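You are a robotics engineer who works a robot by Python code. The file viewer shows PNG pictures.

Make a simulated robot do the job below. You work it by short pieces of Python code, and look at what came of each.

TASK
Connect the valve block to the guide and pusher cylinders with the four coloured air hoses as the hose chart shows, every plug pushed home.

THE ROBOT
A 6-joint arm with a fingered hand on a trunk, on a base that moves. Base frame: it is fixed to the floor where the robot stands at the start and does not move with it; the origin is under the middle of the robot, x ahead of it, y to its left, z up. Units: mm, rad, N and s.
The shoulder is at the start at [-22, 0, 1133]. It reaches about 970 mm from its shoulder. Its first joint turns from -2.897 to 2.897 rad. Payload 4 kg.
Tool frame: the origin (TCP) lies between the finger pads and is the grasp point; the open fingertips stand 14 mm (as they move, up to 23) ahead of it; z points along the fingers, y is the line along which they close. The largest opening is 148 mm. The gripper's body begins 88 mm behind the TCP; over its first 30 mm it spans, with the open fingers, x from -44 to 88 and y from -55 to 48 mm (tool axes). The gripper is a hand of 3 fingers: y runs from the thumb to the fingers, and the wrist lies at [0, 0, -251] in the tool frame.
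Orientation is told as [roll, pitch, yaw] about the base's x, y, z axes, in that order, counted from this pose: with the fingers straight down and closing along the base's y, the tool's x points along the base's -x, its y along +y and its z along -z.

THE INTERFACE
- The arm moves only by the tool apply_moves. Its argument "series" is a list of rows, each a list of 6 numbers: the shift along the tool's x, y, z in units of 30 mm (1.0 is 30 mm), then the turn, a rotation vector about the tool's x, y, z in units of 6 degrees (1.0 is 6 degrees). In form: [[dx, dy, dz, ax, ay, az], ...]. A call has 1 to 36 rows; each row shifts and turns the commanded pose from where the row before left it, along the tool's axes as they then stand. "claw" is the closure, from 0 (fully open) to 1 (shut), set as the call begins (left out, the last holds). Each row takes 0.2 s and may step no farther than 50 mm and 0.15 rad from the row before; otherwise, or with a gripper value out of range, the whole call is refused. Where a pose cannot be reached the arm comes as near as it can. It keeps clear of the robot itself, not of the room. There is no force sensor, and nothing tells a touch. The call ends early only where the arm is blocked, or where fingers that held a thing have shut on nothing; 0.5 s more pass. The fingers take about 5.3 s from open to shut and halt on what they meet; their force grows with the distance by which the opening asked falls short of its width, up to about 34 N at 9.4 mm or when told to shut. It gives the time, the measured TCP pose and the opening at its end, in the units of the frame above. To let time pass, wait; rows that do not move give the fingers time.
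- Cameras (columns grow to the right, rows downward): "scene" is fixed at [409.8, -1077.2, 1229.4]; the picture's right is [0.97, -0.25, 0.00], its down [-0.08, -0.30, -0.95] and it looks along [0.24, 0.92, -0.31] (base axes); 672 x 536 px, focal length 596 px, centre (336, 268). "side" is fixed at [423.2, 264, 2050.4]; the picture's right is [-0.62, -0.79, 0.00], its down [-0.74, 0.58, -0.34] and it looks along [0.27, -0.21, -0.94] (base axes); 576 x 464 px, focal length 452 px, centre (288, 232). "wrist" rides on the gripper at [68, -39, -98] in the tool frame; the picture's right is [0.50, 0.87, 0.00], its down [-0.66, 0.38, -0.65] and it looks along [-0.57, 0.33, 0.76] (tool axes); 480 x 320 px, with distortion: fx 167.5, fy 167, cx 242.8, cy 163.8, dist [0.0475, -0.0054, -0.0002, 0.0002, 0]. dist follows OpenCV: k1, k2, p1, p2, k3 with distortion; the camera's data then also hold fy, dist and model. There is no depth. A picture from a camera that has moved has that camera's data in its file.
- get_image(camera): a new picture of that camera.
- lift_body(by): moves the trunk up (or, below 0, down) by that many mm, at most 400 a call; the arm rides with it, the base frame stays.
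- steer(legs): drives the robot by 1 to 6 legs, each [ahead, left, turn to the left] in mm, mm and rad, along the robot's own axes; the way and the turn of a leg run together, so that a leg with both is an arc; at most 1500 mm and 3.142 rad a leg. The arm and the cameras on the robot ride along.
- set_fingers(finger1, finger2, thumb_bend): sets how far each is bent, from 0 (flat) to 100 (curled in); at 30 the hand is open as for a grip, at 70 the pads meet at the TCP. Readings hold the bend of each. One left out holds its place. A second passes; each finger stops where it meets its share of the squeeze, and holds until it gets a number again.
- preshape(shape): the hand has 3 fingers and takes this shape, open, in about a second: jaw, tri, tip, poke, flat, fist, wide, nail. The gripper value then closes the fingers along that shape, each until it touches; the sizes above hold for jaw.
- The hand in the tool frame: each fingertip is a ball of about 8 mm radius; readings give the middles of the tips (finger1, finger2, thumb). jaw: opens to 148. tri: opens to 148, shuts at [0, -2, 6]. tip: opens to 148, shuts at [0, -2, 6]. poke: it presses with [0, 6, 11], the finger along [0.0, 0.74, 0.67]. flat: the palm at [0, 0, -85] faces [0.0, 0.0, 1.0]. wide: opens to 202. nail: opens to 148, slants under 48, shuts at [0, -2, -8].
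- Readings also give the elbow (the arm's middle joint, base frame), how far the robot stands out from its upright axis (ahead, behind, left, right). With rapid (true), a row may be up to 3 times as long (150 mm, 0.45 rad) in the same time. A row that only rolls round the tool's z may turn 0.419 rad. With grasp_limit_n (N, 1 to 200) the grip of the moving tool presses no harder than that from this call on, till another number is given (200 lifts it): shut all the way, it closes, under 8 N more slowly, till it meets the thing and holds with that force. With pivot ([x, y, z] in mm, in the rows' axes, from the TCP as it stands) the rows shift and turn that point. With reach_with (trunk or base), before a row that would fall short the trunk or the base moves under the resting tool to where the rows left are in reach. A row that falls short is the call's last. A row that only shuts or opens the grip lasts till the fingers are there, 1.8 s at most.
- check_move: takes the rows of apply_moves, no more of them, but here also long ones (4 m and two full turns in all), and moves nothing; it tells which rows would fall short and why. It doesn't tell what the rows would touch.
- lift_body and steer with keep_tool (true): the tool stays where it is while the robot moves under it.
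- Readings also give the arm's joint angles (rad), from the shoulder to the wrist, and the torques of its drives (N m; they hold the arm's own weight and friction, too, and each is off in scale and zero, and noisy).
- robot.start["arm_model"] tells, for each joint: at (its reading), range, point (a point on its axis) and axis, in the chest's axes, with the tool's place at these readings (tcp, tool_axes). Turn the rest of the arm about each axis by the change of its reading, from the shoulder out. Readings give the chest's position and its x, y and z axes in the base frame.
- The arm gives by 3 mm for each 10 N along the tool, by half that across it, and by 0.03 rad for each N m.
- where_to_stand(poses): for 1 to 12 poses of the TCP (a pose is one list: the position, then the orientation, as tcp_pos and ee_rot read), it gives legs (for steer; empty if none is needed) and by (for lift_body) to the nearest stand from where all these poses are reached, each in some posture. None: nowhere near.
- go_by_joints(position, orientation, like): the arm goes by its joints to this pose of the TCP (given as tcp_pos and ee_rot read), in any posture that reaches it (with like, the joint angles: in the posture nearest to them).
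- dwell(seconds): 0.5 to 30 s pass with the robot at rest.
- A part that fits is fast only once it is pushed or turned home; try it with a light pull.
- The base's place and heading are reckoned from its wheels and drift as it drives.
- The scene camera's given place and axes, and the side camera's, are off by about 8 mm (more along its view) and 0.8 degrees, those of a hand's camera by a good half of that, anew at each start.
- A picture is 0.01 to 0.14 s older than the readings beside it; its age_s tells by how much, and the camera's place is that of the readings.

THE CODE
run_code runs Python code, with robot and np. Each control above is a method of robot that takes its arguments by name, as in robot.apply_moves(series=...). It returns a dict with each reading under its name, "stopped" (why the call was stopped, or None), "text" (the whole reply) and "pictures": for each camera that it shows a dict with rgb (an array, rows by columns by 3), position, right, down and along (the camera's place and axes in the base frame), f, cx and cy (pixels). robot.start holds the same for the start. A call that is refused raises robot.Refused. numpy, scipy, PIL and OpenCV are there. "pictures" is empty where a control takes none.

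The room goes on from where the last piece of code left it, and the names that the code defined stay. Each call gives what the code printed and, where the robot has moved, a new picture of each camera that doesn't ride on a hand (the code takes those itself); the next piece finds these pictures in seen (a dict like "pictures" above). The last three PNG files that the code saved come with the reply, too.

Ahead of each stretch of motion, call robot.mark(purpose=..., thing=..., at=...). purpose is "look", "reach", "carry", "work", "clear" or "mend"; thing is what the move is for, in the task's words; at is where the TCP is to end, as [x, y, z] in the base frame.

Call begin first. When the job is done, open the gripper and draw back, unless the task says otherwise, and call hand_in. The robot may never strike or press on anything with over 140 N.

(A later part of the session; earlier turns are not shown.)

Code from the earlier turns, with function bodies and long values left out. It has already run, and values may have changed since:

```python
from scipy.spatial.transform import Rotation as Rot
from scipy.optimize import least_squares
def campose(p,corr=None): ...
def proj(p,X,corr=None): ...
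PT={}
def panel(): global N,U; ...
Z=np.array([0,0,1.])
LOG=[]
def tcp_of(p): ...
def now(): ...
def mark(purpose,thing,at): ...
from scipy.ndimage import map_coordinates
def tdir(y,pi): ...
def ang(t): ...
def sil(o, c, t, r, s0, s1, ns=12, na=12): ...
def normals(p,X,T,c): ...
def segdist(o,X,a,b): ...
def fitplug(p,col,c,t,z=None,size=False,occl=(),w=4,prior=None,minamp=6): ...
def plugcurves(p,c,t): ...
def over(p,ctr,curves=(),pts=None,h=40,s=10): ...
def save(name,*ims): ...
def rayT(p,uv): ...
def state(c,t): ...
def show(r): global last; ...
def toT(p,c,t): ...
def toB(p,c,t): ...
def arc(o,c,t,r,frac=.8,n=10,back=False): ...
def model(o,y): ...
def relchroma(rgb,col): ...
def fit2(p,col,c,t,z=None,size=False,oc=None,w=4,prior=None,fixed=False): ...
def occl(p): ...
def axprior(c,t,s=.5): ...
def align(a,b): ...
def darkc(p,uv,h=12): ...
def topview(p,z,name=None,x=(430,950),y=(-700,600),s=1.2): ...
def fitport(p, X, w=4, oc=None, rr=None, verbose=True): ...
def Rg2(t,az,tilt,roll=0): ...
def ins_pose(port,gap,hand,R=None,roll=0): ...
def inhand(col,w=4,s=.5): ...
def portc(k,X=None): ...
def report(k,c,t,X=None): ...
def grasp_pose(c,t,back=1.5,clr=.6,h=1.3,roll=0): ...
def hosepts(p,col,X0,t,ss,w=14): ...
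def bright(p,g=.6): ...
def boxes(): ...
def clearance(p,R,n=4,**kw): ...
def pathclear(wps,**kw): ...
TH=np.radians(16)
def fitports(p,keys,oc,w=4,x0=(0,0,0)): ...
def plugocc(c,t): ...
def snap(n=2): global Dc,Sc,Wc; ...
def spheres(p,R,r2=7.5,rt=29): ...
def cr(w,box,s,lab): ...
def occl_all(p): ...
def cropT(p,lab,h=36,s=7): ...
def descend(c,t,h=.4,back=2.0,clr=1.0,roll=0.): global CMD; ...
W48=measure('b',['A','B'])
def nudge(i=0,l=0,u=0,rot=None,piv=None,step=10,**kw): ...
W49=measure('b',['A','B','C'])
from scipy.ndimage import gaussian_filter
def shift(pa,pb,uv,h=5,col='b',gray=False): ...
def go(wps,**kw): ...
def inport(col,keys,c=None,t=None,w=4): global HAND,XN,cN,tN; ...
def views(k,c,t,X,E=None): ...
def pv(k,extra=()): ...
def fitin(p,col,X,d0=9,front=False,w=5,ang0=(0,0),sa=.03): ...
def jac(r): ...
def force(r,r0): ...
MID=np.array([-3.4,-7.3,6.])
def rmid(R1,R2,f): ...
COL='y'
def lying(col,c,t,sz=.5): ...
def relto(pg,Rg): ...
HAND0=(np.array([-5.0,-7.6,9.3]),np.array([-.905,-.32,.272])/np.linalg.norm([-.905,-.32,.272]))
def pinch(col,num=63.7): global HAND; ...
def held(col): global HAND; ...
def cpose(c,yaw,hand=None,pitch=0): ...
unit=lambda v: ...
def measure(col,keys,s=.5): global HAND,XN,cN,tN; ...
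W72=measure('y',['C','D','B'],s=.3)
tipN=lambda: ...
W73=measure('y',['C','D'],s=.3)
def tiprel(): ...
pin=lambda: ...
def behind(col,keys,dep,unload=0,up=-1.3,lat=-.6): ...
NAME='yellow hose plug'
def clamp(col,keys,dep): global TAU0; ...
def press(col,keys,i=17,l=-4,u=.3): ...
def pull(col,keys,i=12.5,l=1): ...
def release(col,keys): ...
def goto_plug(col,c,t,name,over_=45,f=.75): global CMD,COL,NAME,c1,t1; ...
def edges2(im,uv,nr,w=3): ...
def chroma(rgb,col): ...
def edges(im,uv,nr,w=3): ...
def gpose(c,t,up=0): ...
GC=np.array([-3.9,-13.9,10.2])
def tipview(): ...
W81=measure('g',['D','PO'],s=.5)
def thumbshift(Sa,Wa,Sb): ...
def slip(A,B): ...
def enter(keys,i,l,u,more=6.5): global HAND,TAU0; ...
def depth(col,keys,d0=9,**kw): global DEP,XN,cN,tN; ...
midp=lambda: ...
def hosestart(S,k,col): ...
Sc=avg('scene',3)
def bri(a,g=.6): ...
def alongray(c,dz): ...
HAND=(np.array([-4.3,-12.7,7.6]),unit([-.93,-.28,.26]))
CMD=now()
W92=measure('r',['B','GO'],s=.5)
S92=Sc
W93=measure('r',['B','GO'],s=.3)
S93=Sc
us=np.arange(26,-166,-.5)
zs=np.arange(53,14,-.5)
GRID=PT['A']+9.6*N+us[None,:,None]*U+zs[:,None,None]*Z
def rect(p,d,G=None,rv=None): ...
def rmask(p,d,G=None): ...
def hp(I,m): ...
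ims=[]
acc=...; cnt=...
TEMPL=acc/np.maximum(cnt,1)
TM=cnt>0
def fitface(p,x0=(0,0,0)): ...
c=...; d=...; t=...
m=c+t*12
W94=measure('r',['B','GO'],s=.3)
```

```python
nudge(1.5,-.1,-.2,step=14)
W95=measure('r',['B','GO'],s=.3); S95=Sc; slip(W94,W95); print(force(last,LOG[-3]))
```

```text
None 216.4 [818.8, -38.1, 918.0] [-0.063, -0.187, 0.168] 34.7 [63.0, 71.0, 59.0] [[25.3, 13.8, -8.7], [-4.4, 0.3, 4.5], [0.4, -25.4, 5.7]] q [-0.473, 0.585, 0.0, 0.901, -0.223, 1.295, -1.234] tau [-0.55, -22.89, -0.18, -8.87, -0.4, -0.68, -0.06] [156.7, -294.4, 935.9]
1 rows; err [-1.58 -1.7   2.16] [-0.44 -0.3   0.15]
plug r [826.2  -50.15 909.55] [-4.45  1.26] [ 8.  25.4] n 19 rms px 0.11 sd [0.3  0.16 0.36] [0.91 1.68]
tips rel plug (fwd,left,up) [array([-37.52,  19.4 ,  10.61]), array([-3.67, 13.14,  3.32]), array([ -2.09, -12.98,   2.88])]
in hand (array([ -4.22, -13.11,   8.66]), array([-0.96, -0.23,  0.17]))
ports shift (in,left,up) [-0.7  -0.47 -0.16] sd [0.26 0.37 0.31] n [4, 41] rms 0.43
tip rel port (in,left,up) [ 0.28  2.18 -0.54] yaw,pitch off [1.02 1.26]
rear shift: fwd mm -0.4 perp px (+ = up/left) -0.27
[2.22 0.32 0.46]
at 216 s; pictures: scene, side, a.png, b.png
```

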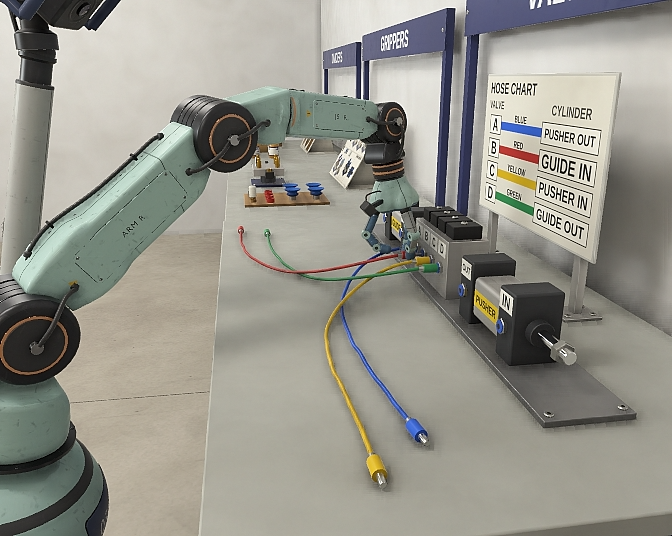

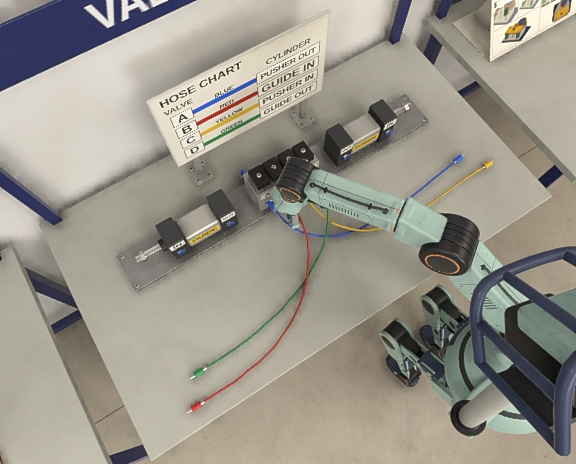

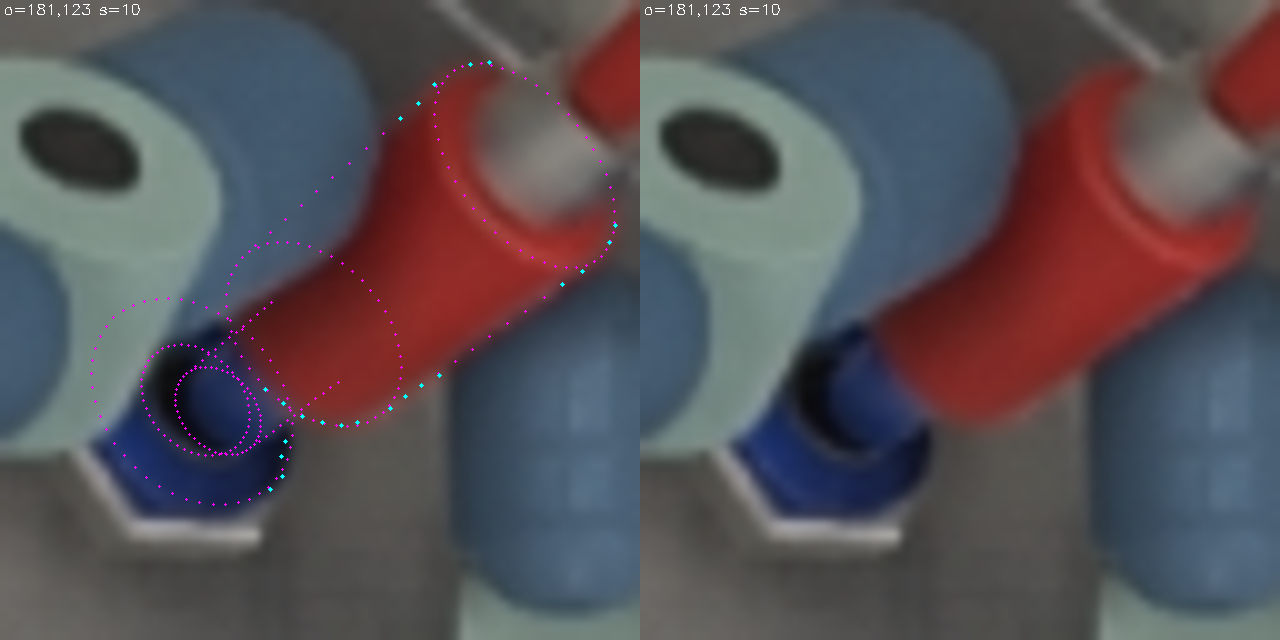

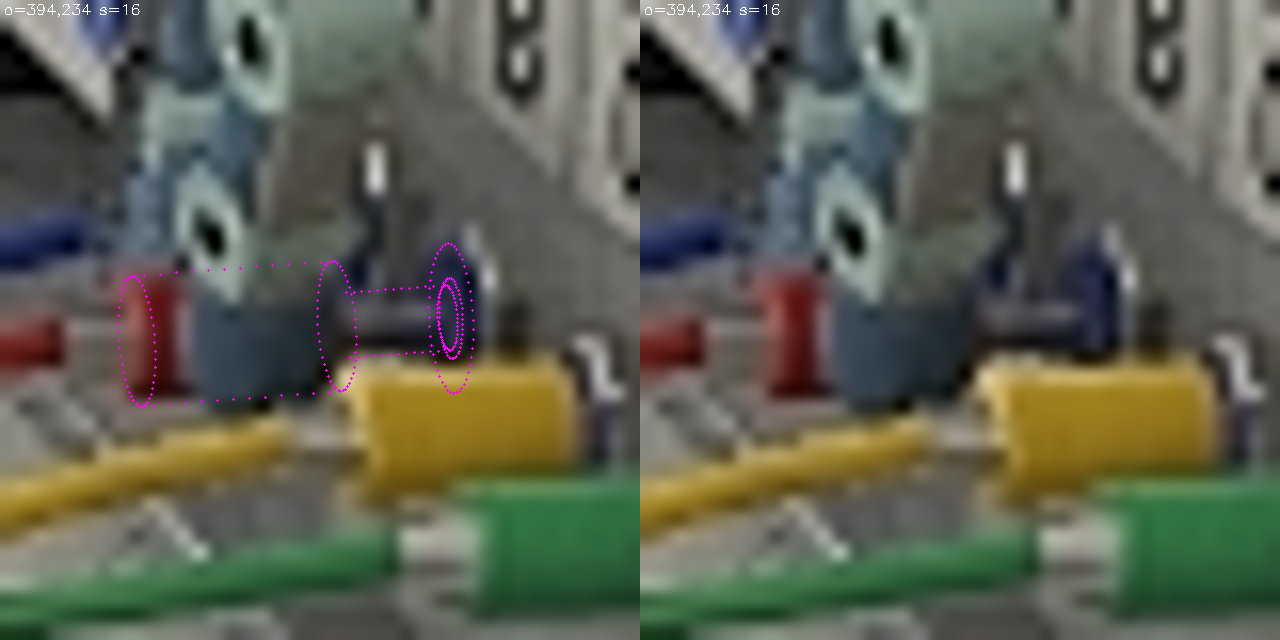

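```python
TAU0=np.mean([x['joint torques'] for x in LOG[-4:-1]],0)
nudge(-1.0,-1.6,0,step=14)
W96=measure('r',['B','GO'],s=.3); S96=Sc; slip(W94,W96); print(force(last,TAU0))
```

```text
None 217.0 [818.7, -38.1, 916.9] [-0.063, -0.189, 0.168] 34.8 [63.0, 71.0, 59.0] [[25.3, 13.8, -8.7], [-6.0, -0.2, 5.1], [0.4, -25.4, 5.7]] q [-0.471, 0.578, 0.0, 0.915, -0.223, 1.286, -1.234] tau [-1.01, -23.35, -0.26, -7.82, -0.15, -0.26, -0.02] [157.1, -294.3, 935.9]
1 rows; err [-1.76 -2.48  2.43] [-0.41 -0.47  0.14]
plug r [824.88 -52.65 910.37] [-3.71  0.81] [ 8.  25.4] n 18 rms px 0.08 sd [0.29 0.16 0.34] [0.87 1.54]
tips rel plug (fwd,left,up) [array([-37.4 ,  20.12,   9.68]), array([-1.8 , 13.28,  2.47]), array([ -2.31, -12.72,   2.31])]
in hand (array([ -4.28, -13.37,   8.14]), array([-0.96, -0.22,  0.18]))
ports shift (in,left,up) [-1.19 -0.77 -0.1 ] sd [0.23 0.23 0.26] n [4, 41] rms 0.38
tip rel port (in,left,up) [-0.3   0.22  0.01] yaw,pitch off [1.77 0.81]
rear shift: fwd mm -0.14 perp px (+ = up/left) -0.43
[-0.08  0.03 -0.  ]
at 217 s; pictures: scene, side, a.png, b.png
```

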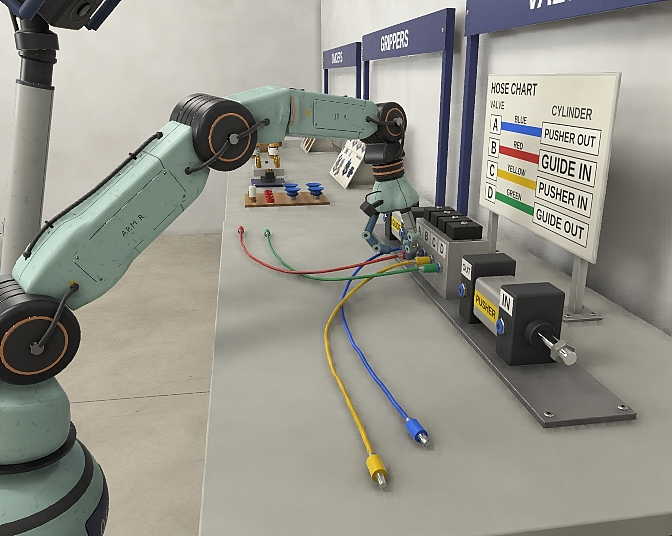

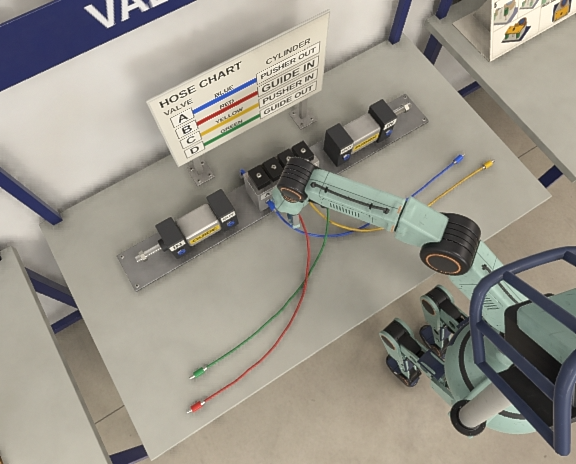

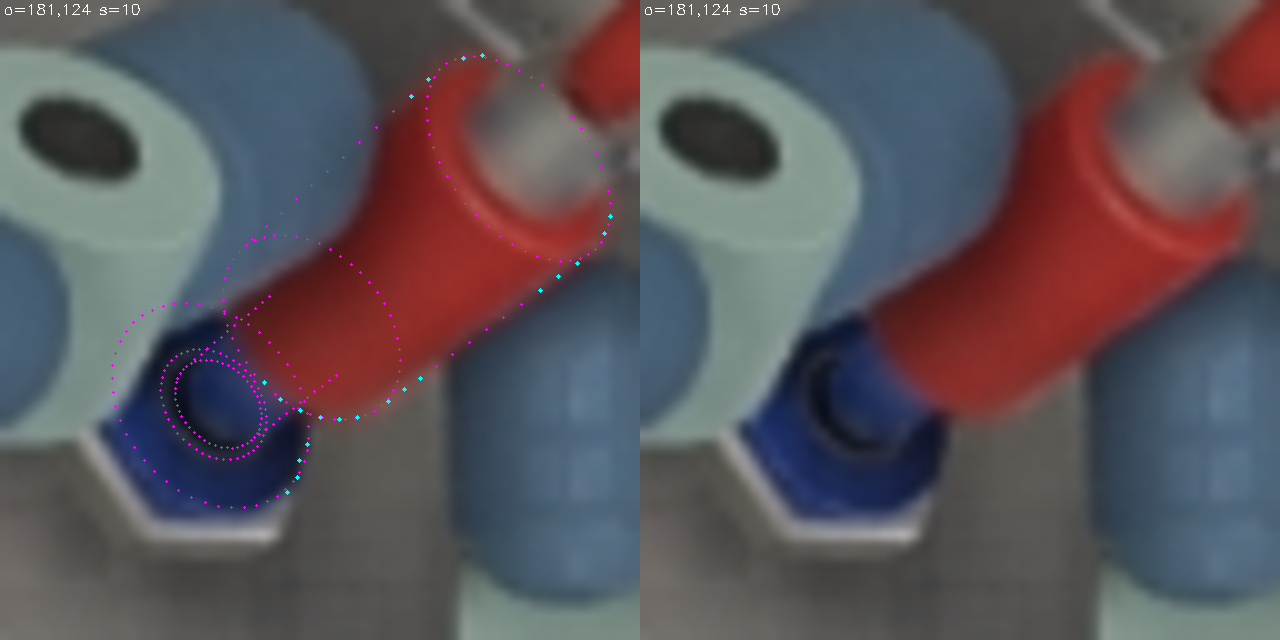

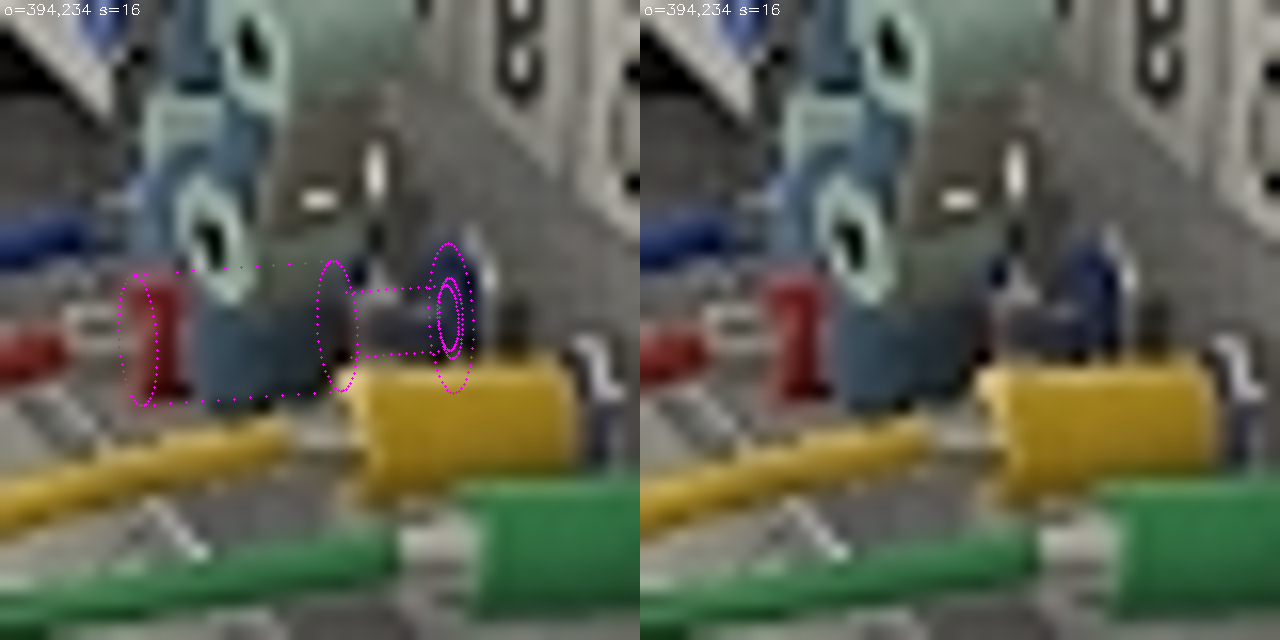

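```python
def enter(keys,i,l,u,more=7.5,l2=0,u2=-.3):
    Wa=Wc
    nudge(i,l,u,step=20); snap(); f=force(last,TAU0); s=slip(Wa,Wc); print('force',f)
    if f[0]<2.4 and s>-.9 and more:
        nudge(more,l2,u2,step=12); print('force',force(last,TAU0))
    measure(COL,keys,s=1.5); slip(Wa,Wc)
enter(['B','GO'],3.2,0,0,more=7.5,l2=.3)
```

```text
None 217.8 [821.0, -39.7, 916.1] [-0.063, -0.187, 0.168] 34.8 [63.0, 71.0, 59.0] [[25.3, 13.8, -8.7], [-6.0, -0.2, 5.1], [0.4, -25.4, 5.7]] q [-0.468, 0.59, 0.0, 0.894, -0.223, 1.295, -1.237] tau [-1.42, -23.59, -0.19, -7.95, -0.23, -0.54, 0.01] [157.0, -294.4, 935.9]
1 rows; err [-0.74 -2.02  1.89] [-0.3  -0.31  0.2 ]
rear shift: fwd mm -0.37 perp px (+ = up/left) 0.06
force [0.87 0.5  0.  ]
None 218.5 [826.9, -39.0, 916.0] [-0.063, -0.187, 0.166] 34.8 [63.0, 72.0, 59.0] [[25.3, 13.8, -8.7], [-4.0, -0.1, 4.1], [0.4, -25.4, 5.7]] q [-0.463, 0.616, 0.0, 0.843, -0.218, 1.319, -1.248] tau [-0.5, -23.64, -0.1, -8.98, -0.67, -1.19, -0.06] [156.5, -294.4, 935.9]
2 rows; err [-1.8  -1.39  1.06] [-0.45 -0.23  0.02]
force [4.1  0.47 0.49]
plug r [831.25 -52.2  908.35] [-6.85  5.19] [ 8.  25.4] n 23 rms px 0.14 sd [0.48 0.2  0.52] [1.19 2.3 ]
tips rel plug (fwd,left,up) [array([-33.29,  18.54,  12.68]), array([-0.12, 13.13,  3.4 ]), array([  2.76, -12.42,   2.4 ])]
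in hand (array([ -0.15, -12.61,   7.65]), array([-0.96, -0.27,  0.11]))
ports shift (in,left,up) [ 0.35 -0.44 -1.7 ] sd [0.23 0.26 0.29] n [3, 36] rms 0.38
tip rel port (in,left,up) [ 4.36 -0.54  1.63] yaw,pitch off [-1.37  5.19]
rear shift: fwd mm -4.49 perp px (+ = up/left) -0.64
at 219 s; pictures: scene, side, a.png, b.png
```

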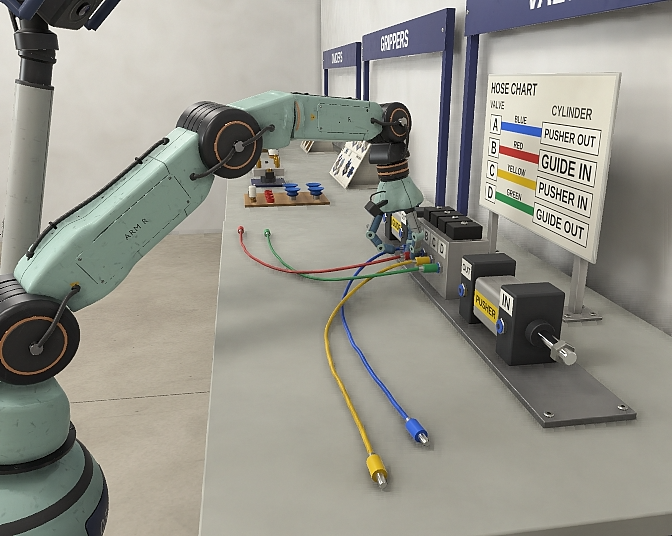

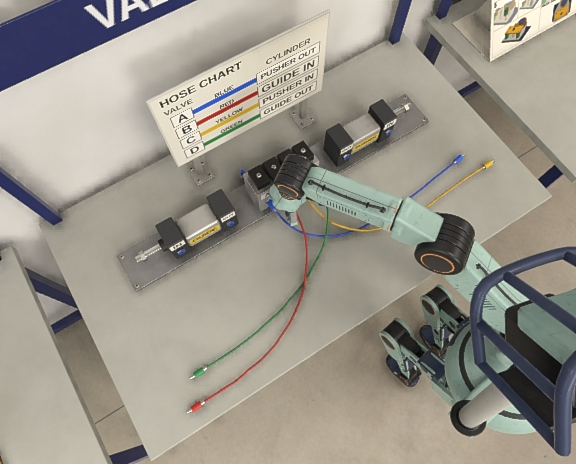

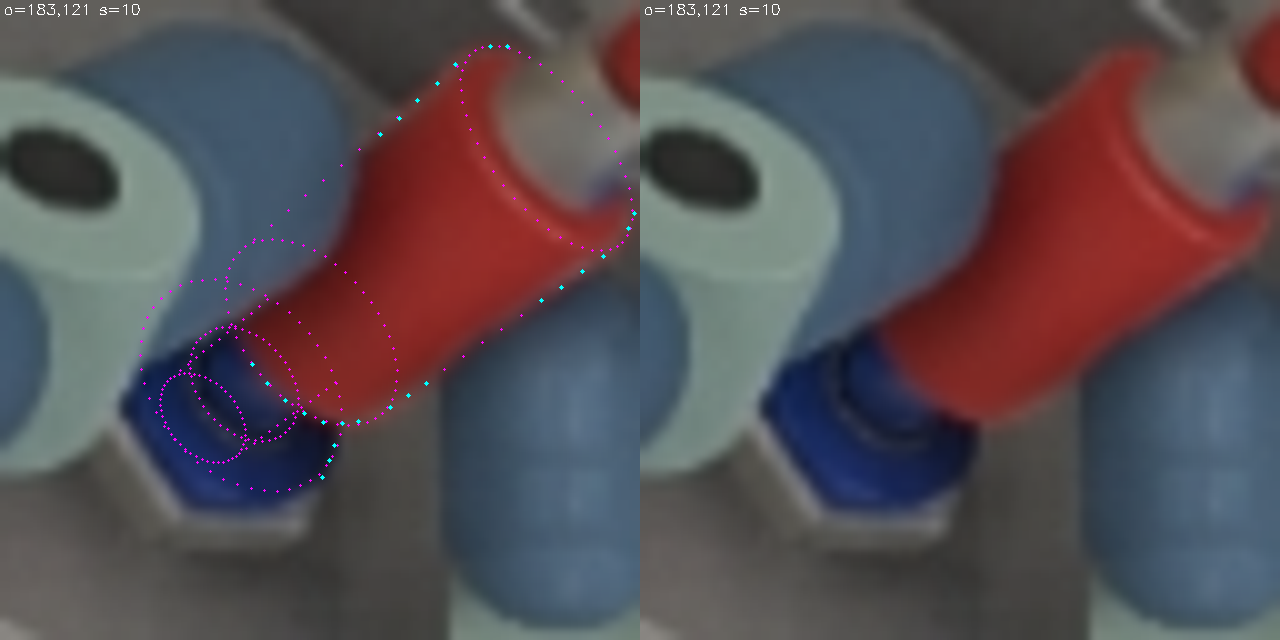

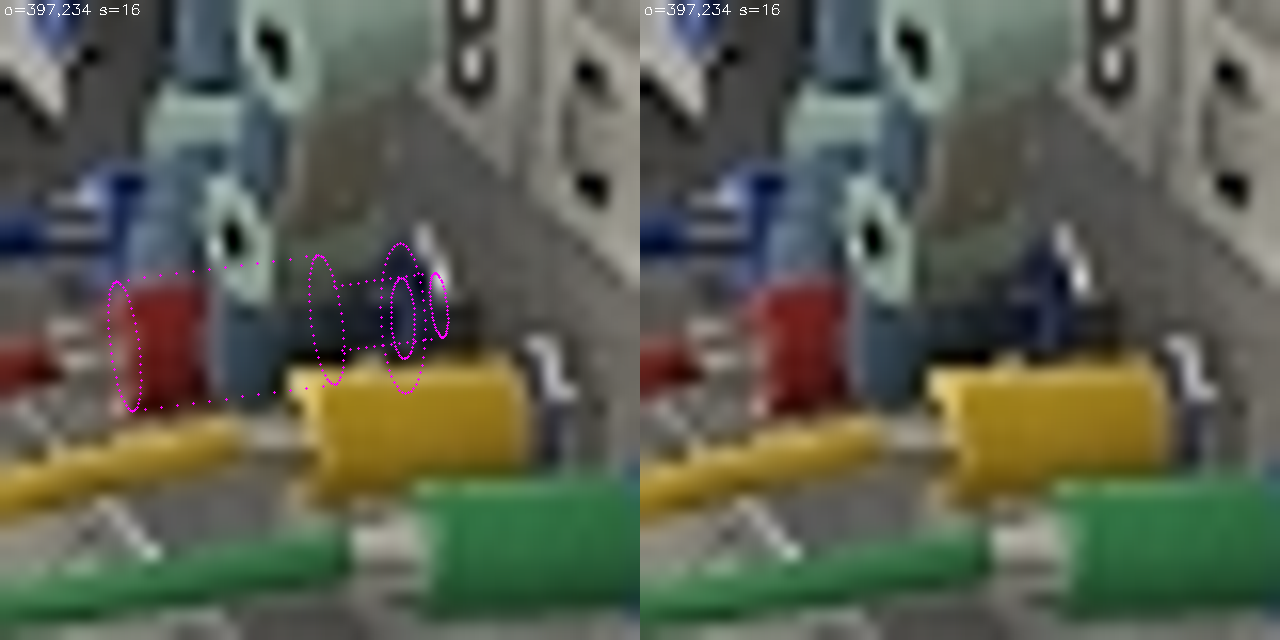

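```python
import inspect
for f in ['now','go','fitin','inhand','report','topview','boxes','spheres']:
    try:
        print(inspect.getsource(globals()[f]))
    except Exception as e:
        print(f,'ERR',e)
print(MID,GC,HAND,HAND0,TH)
measure('r',['B','GO'],s=1.5); print(force(last,TAU0))
```

```text
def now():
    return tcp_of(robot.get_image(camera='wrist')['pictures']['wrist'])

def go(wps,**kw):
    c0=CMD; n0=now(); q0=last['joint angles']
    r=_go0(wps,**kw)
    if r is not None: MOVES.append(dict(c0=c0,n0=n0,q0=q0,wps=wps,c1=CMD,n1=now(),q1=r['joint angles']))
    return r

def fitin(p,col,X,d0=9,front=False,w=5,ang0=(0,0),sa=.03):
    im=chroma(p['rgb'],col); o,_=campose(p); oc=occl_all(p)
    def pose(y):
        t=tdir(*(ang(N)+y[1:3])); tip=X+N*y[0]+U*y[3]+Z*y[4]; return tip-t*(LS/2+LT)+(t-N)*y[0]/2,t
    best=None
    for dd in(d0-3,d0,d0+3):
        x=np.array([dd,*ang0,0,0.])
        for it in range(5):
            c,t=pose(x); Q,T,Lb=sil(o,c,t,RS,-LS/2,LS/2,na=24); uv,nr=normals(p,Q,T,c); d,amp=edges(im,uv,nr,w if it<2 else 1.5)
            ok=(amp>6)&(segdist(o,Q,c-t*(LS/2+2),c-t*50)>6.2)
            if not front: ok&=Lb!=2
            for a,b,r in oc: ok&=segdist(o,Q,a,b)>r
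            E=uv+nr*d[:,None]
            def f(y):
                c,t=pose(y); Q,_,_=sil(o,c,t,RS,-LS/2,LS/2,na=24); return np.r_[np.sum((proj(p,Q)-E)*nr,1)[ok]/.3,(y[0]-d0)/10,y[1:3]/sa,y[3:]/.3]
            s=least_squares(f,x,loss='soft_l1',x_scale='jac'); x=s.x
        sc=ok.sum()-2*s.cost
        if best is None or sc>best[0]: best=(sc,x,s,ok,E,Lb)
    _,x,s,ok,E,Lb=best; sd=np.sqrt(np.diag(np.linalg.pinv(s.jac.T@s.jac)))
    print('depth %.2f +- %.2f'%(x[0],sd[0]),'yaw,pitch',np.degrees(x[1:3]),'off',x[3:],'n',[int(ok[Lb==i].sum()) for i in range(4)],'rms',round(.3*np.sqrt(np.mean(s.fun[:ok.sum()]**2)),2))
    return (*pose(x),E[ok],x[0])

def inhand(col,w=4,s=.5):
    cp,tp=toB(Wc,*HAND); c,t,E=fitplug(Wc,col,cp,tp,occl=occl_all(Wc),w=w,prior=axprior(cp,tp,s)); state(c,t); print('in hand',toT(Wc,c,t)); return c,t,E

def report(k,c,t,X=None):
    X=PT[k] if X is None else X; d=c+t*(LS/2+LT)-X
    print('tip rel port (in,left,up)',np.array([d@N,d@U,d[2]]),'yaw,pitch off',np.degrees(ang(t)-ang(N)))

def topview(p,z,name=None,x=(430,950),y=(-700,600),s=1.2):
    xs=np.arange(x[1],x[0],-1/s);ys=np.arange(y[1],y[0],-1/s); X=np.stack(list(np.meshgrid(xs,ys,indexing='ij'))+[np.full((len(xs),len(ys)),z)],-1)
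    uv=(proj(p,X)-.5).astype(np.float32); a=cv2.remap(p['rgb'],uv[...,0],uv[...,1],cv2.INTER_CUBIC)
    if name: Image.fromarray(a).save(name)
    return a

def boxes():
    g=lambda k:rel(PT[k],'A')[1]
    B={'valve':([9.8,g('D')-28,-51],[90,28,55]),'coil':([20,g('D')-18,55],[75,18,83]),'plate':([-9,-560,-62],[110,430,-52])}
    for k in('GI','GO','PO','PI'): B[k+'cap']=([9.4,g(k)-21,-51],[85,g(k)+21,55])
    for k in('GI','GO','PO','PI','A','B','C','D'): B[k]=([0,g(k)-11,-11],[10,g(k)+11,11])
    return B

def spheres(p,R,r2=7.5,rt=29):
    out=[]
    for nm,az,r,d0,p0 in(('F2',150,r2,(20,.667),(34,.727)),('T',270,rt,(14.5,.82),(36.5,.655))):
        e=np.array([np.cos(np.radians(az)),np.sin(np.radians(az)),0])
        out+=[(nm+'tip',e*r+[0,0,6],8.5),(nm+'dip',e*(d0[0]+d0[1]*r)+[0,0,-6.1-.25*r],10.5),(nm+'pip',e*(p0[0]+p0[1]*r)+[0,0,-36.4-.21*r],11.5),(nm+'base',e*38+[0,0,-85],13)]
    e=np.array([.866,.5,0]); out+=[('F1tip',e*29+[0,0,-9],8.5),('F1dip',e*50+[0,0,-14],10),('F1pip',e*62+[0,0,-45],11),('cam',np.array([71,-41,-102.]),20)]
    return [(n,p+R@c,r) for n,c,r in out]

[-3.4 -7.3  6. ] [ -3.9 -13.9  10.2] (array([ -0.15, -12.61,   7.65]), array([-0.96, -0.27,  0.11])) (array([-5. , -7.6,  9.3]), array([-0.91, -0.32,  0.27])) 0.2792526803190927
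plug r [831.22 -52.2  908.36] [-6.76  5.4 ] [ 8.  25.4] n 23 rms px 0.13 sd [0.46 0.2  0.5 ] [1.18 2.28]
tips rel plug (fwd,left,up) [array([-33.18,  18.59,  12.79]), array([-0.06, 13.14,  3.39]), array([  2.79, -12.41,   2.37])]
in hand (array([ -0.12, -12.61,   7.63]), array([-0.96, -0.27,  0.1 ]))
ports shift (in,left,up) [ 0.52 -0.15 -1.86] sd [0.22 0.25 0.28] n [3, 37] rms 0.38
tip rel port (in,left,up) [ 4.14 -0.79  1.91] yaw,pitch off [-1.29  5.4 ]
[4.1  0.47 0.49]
at 219 s; pictures: a.png, b.png
```

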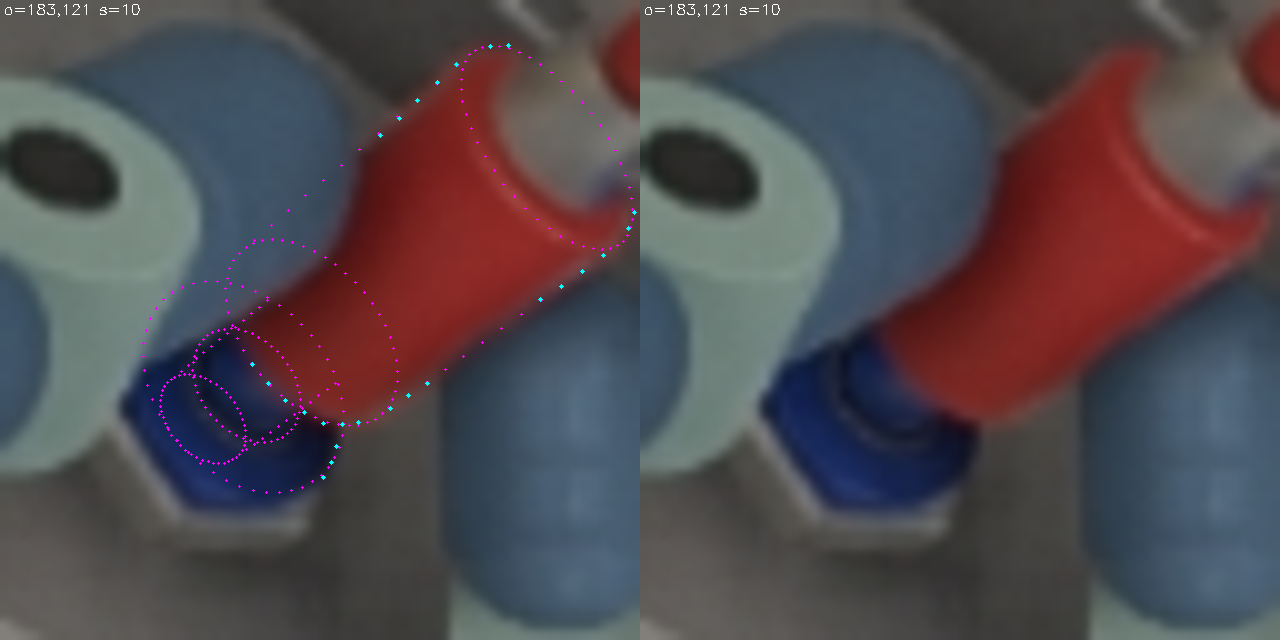

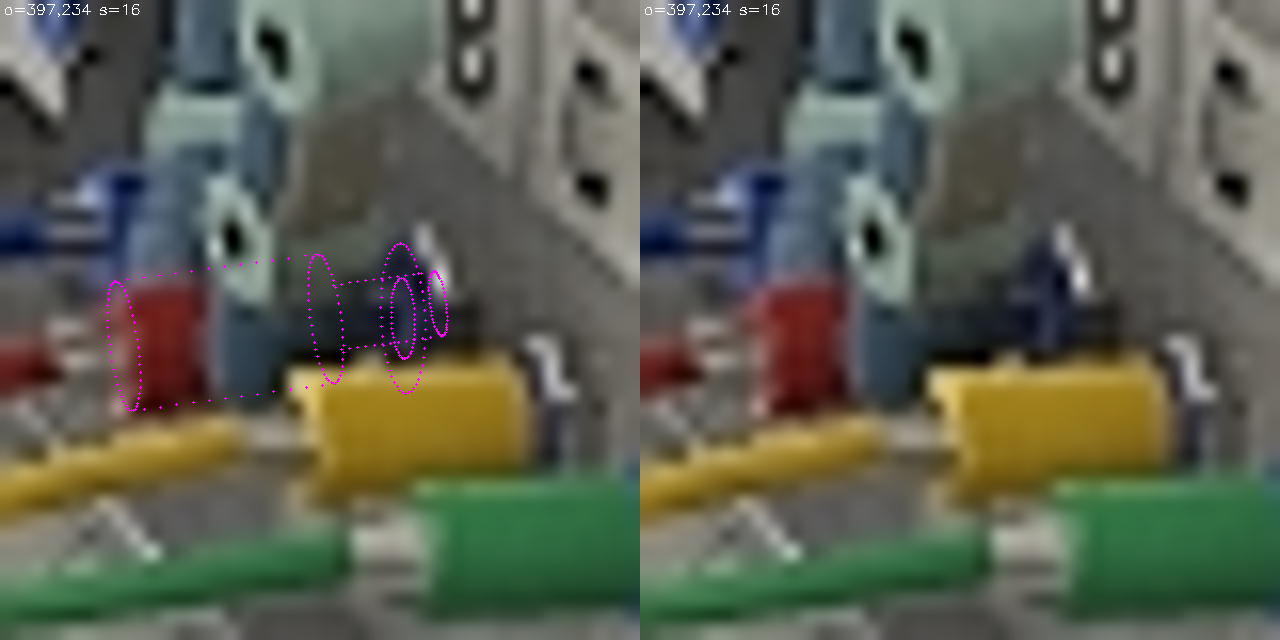

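```python
Wa=Wc; mark('work','push the '+NAME+' into port B',now()[0]+N*3)
nudge(3,0,.4,step=8); measure('r',['B','GO'],s=1.5); slip(Wa,Wc); print(force(last,TAU0)); print(hosestart(Sc,'B','r'))
```

```text
None 219.3 [830.7, -38.4, 916.3] [-0.064, -0.189, 0.163] 34.8 [63.0, 73.0, 59.0] [[25.3, 13.8, -8.7], [-3.2, 0.0, 2.5], [0.3, -26.9, 5.0]] q [-0.463, 0.632, 0.0, 0.815, -0.218, 1.333, -1.25] tau [-0.73, -23.24, -0.26, -9.36, -0.48, -1.27, -0.12] [156.6, -294.4, 935.8]
2 rows; err [-0.96  0.19  1.48] [-0.34 -0.32  0.03]
plug r [833.91 -50.99 909.11] [-6.94  4.7 ] [ 8.  25.4] n 25 rms px 0.13 sd [0.46 0.19 0.5 ] [1.18 2.22]
tips rel plug (fwd,left,up) [array([-32.28,  18.69,  12.33]), array([ 0.01, 13.25,  4.87]), array([  4.35, -13.59,   3.1 ])]
in hand (array([  1.02, -12.52,   7.45]), array([-0.95, -0.27,  0.12]))
ports shift (in,left,up) [ 0.62  0.46 -0.2 ] sd [0.21 0.22 0.27] n [3, 40] rms 0.41
tip rel port (in,left,up) [ 6.63 -0.03  0.67] yaw,pitch off [-1.47  4.7 ]
rear shift: fwd mm -1.08 perp px (+ = up/left) -0.22
[4.1  1.28 0.74]
(np.float64(-42.0), np.float64(-41.2))
at 219 s; pictures: scene, side, a.png, b.png
```

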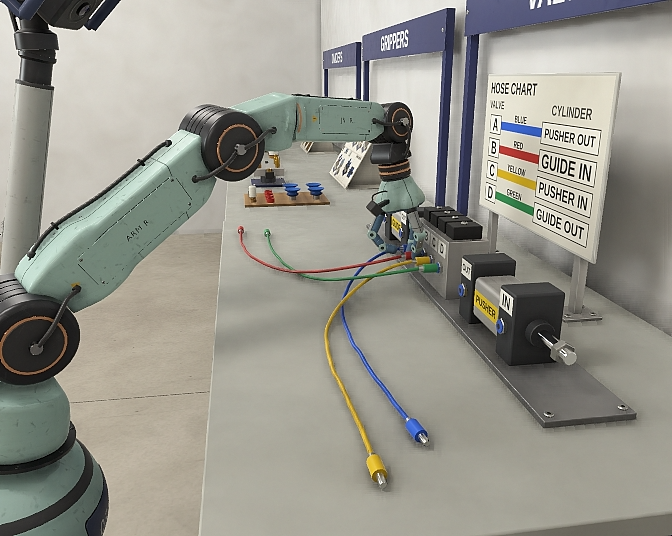

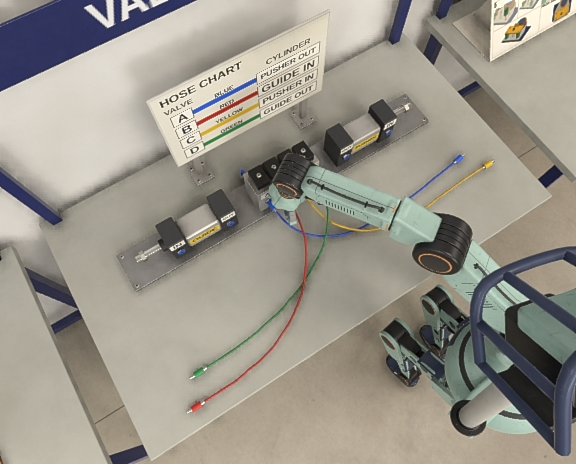

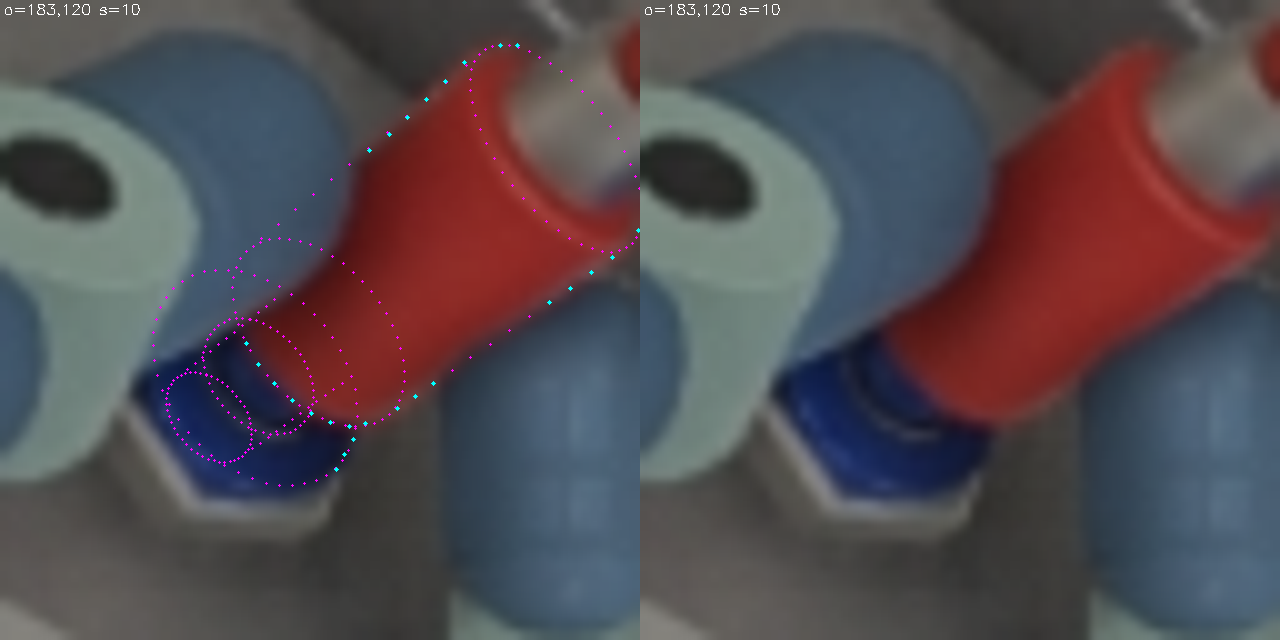

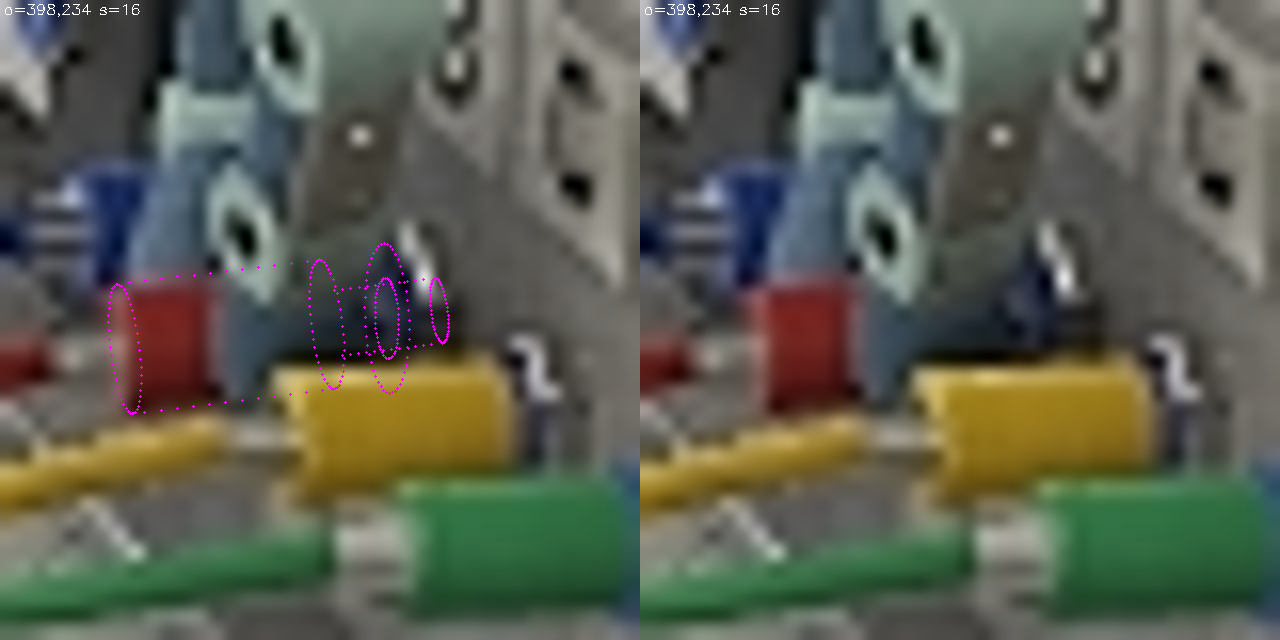

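```python
mark('reach',NAME+', ferrule behind the sleeve',now()[0]-N*23-U*6)
nudge(-2.8,-.3,0,step=20); print(force(last,TAU0))
show(robot.set_fingers(finger2=69.6,thumb_bend=57.5))
depth('r',['B','GO'],d0=6,front=True,ang0=(0,.05),sa=.08); print(hosestart(Sc,'B','r'))
```

```text
None 219.7 [829.7, -38.2, 917.1] [-0.064, -0.191, 0.165] 34.8 [63.0, 72.0, 59.0] [[25.3, 13.8, -8.7], [-2.8, 0.0, 4.0], [0.3, -26.9, 5.0]] q [-0.463, 0.625, 0.0, 0.826, -0.218, 1.326, -1.25] tau [-1.21, -23.76, -0.26, -8.27, -0.33, -0.6, -0.06] [156.9, -294.4, 935.9]
1 rows; err [ 0.2  -0.52  1.36] [-0.37 -0.33  0.11]
[1.27 0.31 0.5 ]
None 220.6 [830.0, -38.1, 917.0] [-0.063, -0.189, 0.169] 40.0 [63.0, 68.0, 56.0] [[25.3, 13.8, -8.7], [-10.3, 4.8, 7.1], [1.1, -32.7, 5.0]] q [-0.463, 0.625, 0.0, 0.826, -0.218, 1.325, -1.253] tau [-1.38, -23.82, -0.16, -7.94, -0.14, -0.16, 0.0] [157.0, -294.4, 935.9]
ports shift (in,left,up) [-0.14  0.39 -0.98] sd [0.21 0.26 0.31] n [3, 38] rms 0.43
depth 6.92 +- 0.35 yaw,pitch [-0.74  4.69] off [-0.01  0.59] n [12, 12, 24, 8] rms 0.22
tips rel port [array([-14.21,  19.63,   0.42]), array([-16.07, -19.51,   2.74])] force [-0.64 -0.07  0.71] mid [-17.95   6.18   0.98] ferrule [-38.84   0.54  -2.88]
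(np.float64(-42.0), np.float64(-41.2))
at 221 s; pictures: scene, side, a.png
```

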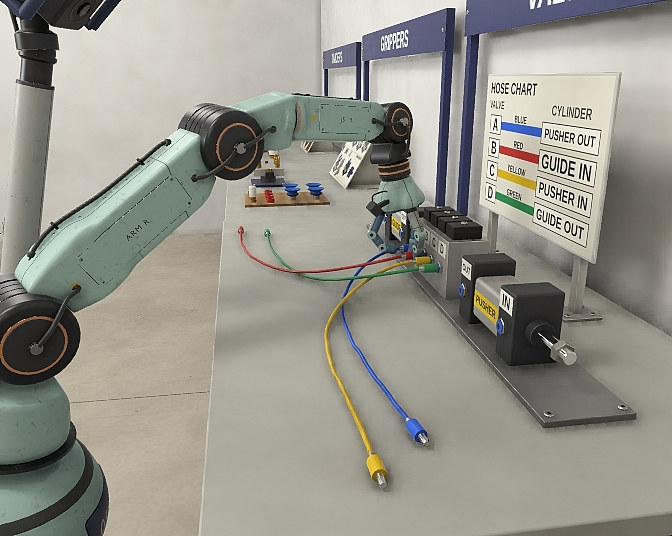

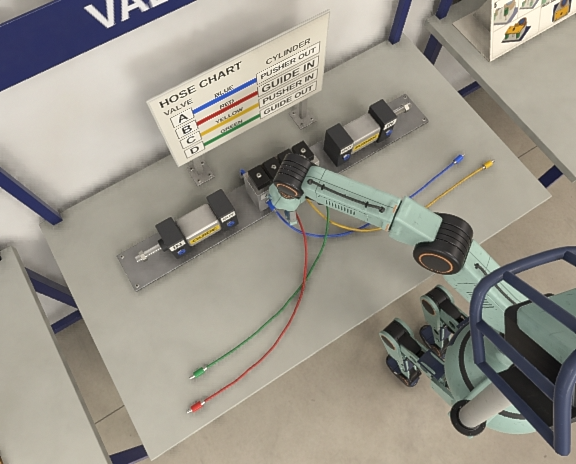

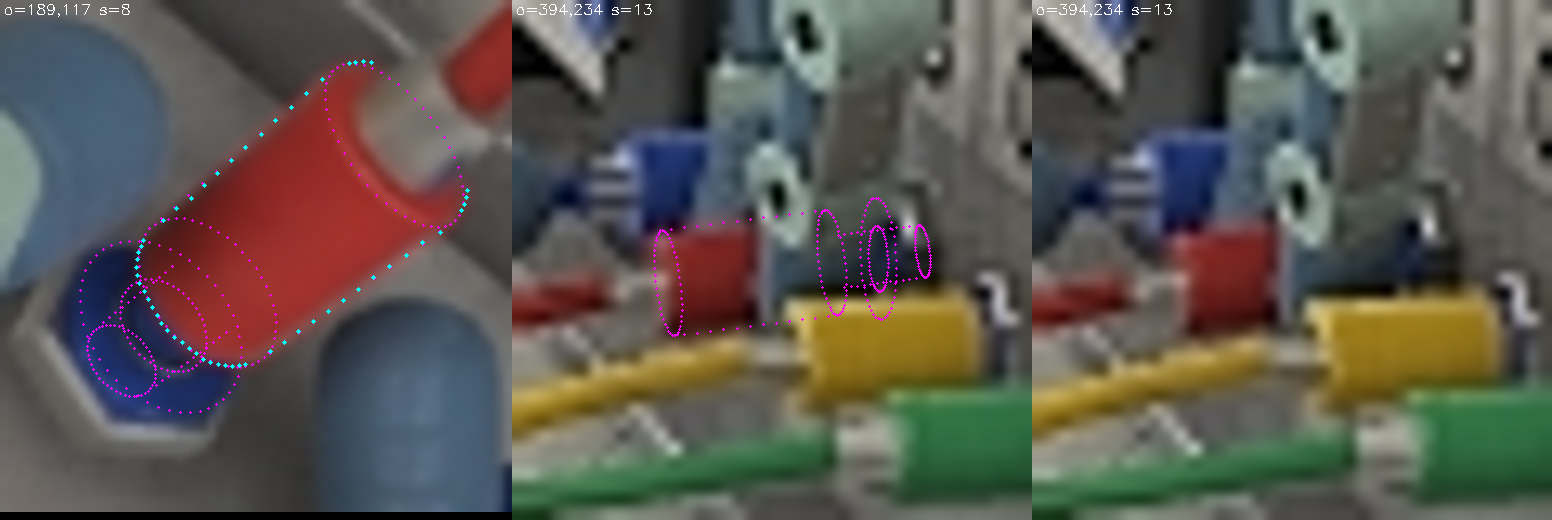

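```python
def toferrule(i,l,u,dyaw,dpitch=0):
    p,R=CMD; off=now()[0]-midp(); wps=[]
    for a,b in((.7,.3),(1,1)):
        Q=Rot.from_rotvec(np.radians(dyaw*a)*Z+np.radians(dpitch*a)*U).as_matrix(); wps.append((p-off+Q@off+N*i*a+U*l*b+Z*u*a,Q@R))
    return go(wps,step=20,blend=2)
toferrule(-21,-6,-3.0,4.8,-1)
depth('r',['B','GO'],d0=6,front=True,ang0=(0,.05),sa=.08); print(hosestart(Sc,'B','r'))
```

```text
None 221.6 [807.3, -44.2, 913.9] [-0.069, -0.206, 0.247] 39.4 [63.0, 69.0, 57.0] [[25.3, 13.8, -8.7], [-9.0, 4.8, 5.6], [0.2, -33.2, 5.3]] q [-0.471, 0.511, 0.0, 1.047, -0.227, 1.199, -1.297] tau [-1.55, -22.56, -0.18, -8.02, -0.12, -0.13, 0.05] [157.0, -294.4, 935.9]
3 rows; err [-2.28 -0.81  0.27] [-0.44 -0.37 -0.02]
ports shift (in,left,up) [-1.71  0.2  -1.57] sd [0.26 0.38 0.34] n [1, 35] rms 0.38
depth 8.44 +- 0.52 yaw,pitch [-2.27  6.75] off [-0.1   0.22] n [12, 12, 24, 4] rms 0.2
tips rel port [array([-39.08,  12.95,  -1.75]), array([-35.31, -25.95,  -0.66])] force [-0.49  0.12  0.1 ] mid [-40.24  -0.32  -2.43] ferrule [-37.14   1.54  -4.68]
(np.float64(-41.2), np.float64(-36.6))
at 222 s; pictures: scene, side, a.png
```

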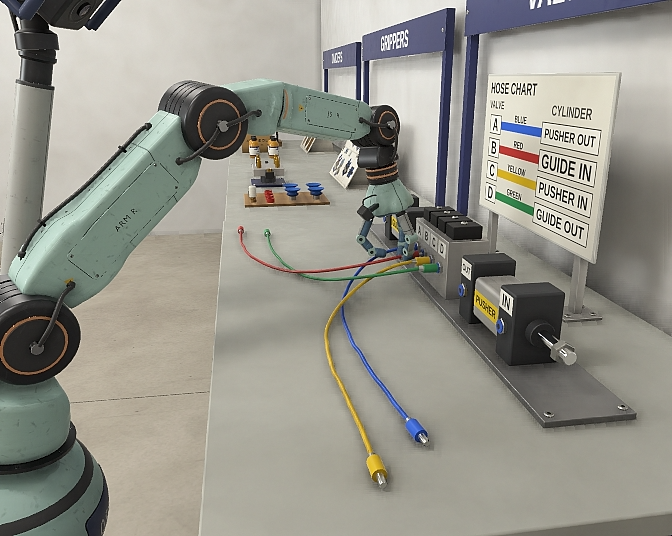

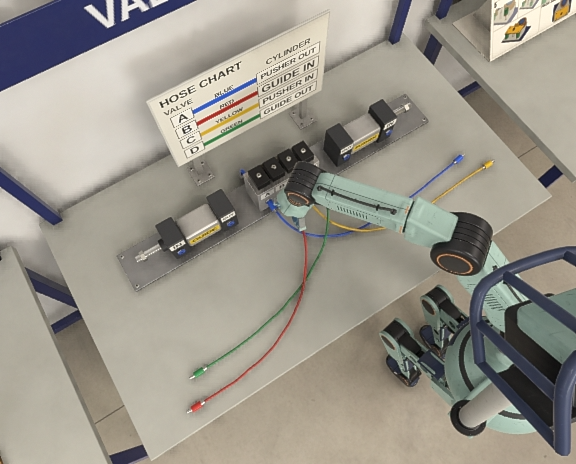

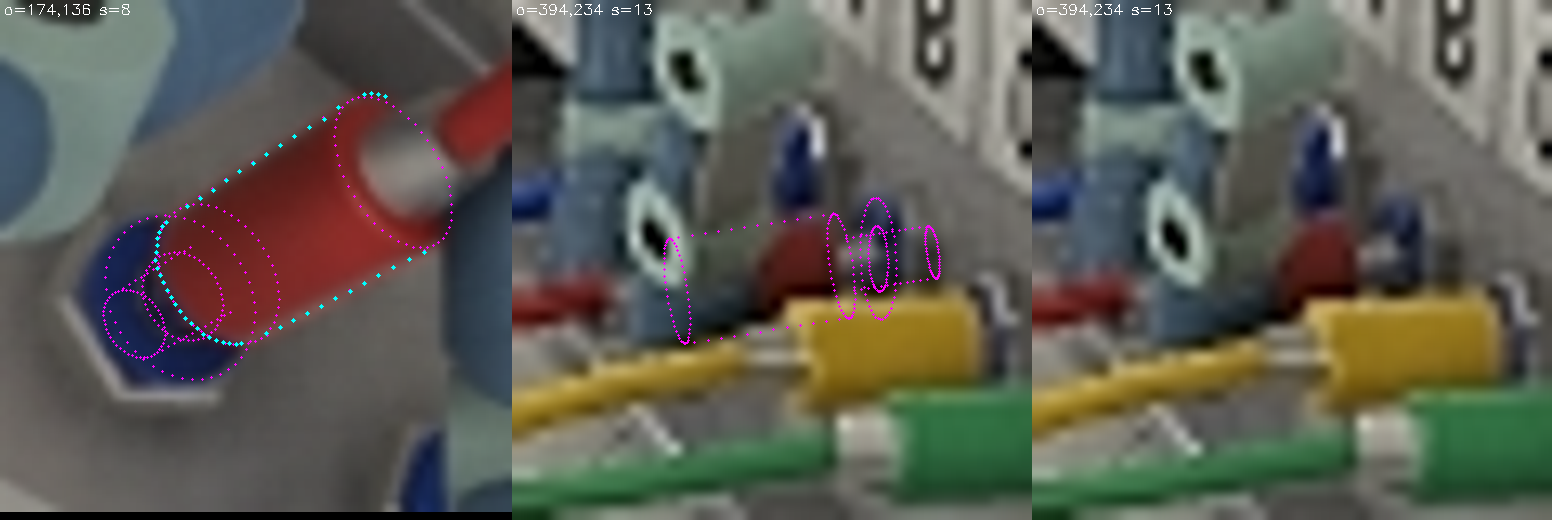

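```python
nudge(2.3,.3,0,step=20)
depth('r',['B','GO'],d0=6,front=True,ang0=(0,.05),sa=.08); B=np.array([N,U,Z]); print('abs mid',B@(midp()-PT['B']),'abs ferrule',B@(cN-19*tN-PT['B']))
```

```text
None 222.1 [807.8, -43.6, 913.2] [-0.071, -0.204, 0.248] 39.4 [63.0, 69.0, 57.0] [[25.3, 13.8, -8.7], [-7.5, 4.9, 5.7], [0.2, -33.2, 5.3]] q [-0.468, 0.518, 0.0, 1.035, -0.225, 1.206, -1.3] tau [-0.86, -21.87, -0.17, -8.29, -0.26, -0.22, 0.0] [157.0, -294.3, 935.9]
1 rows; err [-3.1  -1.01  1.03] [-0.46 -0.28 -0.16]
ports shift (in,left,up) [-1.26  0.83 -1.35] sd [0.26 0.37 0.34] n [1, 37] rms 0.42
depth 8.06 +- 0.53 yaw,pitch [-2.4   6.45] off [-0.46  0.18] n [12, 12, 24, 4] rms 0.24
tips rel port [array([-39.41,  11.92,  -1.63]), array([-34.33, -26.59,  -0.12])] force [ 0.45 -0.16 -0.26] mid [-39.2   -0.95  -1.89] ferrule [-37.54   1.28  -4.52]
abs mid [-40.46  -0.11  -3.25] abs ferrule [-38.81   2.12  -5.88]
at 222 s; pictures: scene, side, a.png
```

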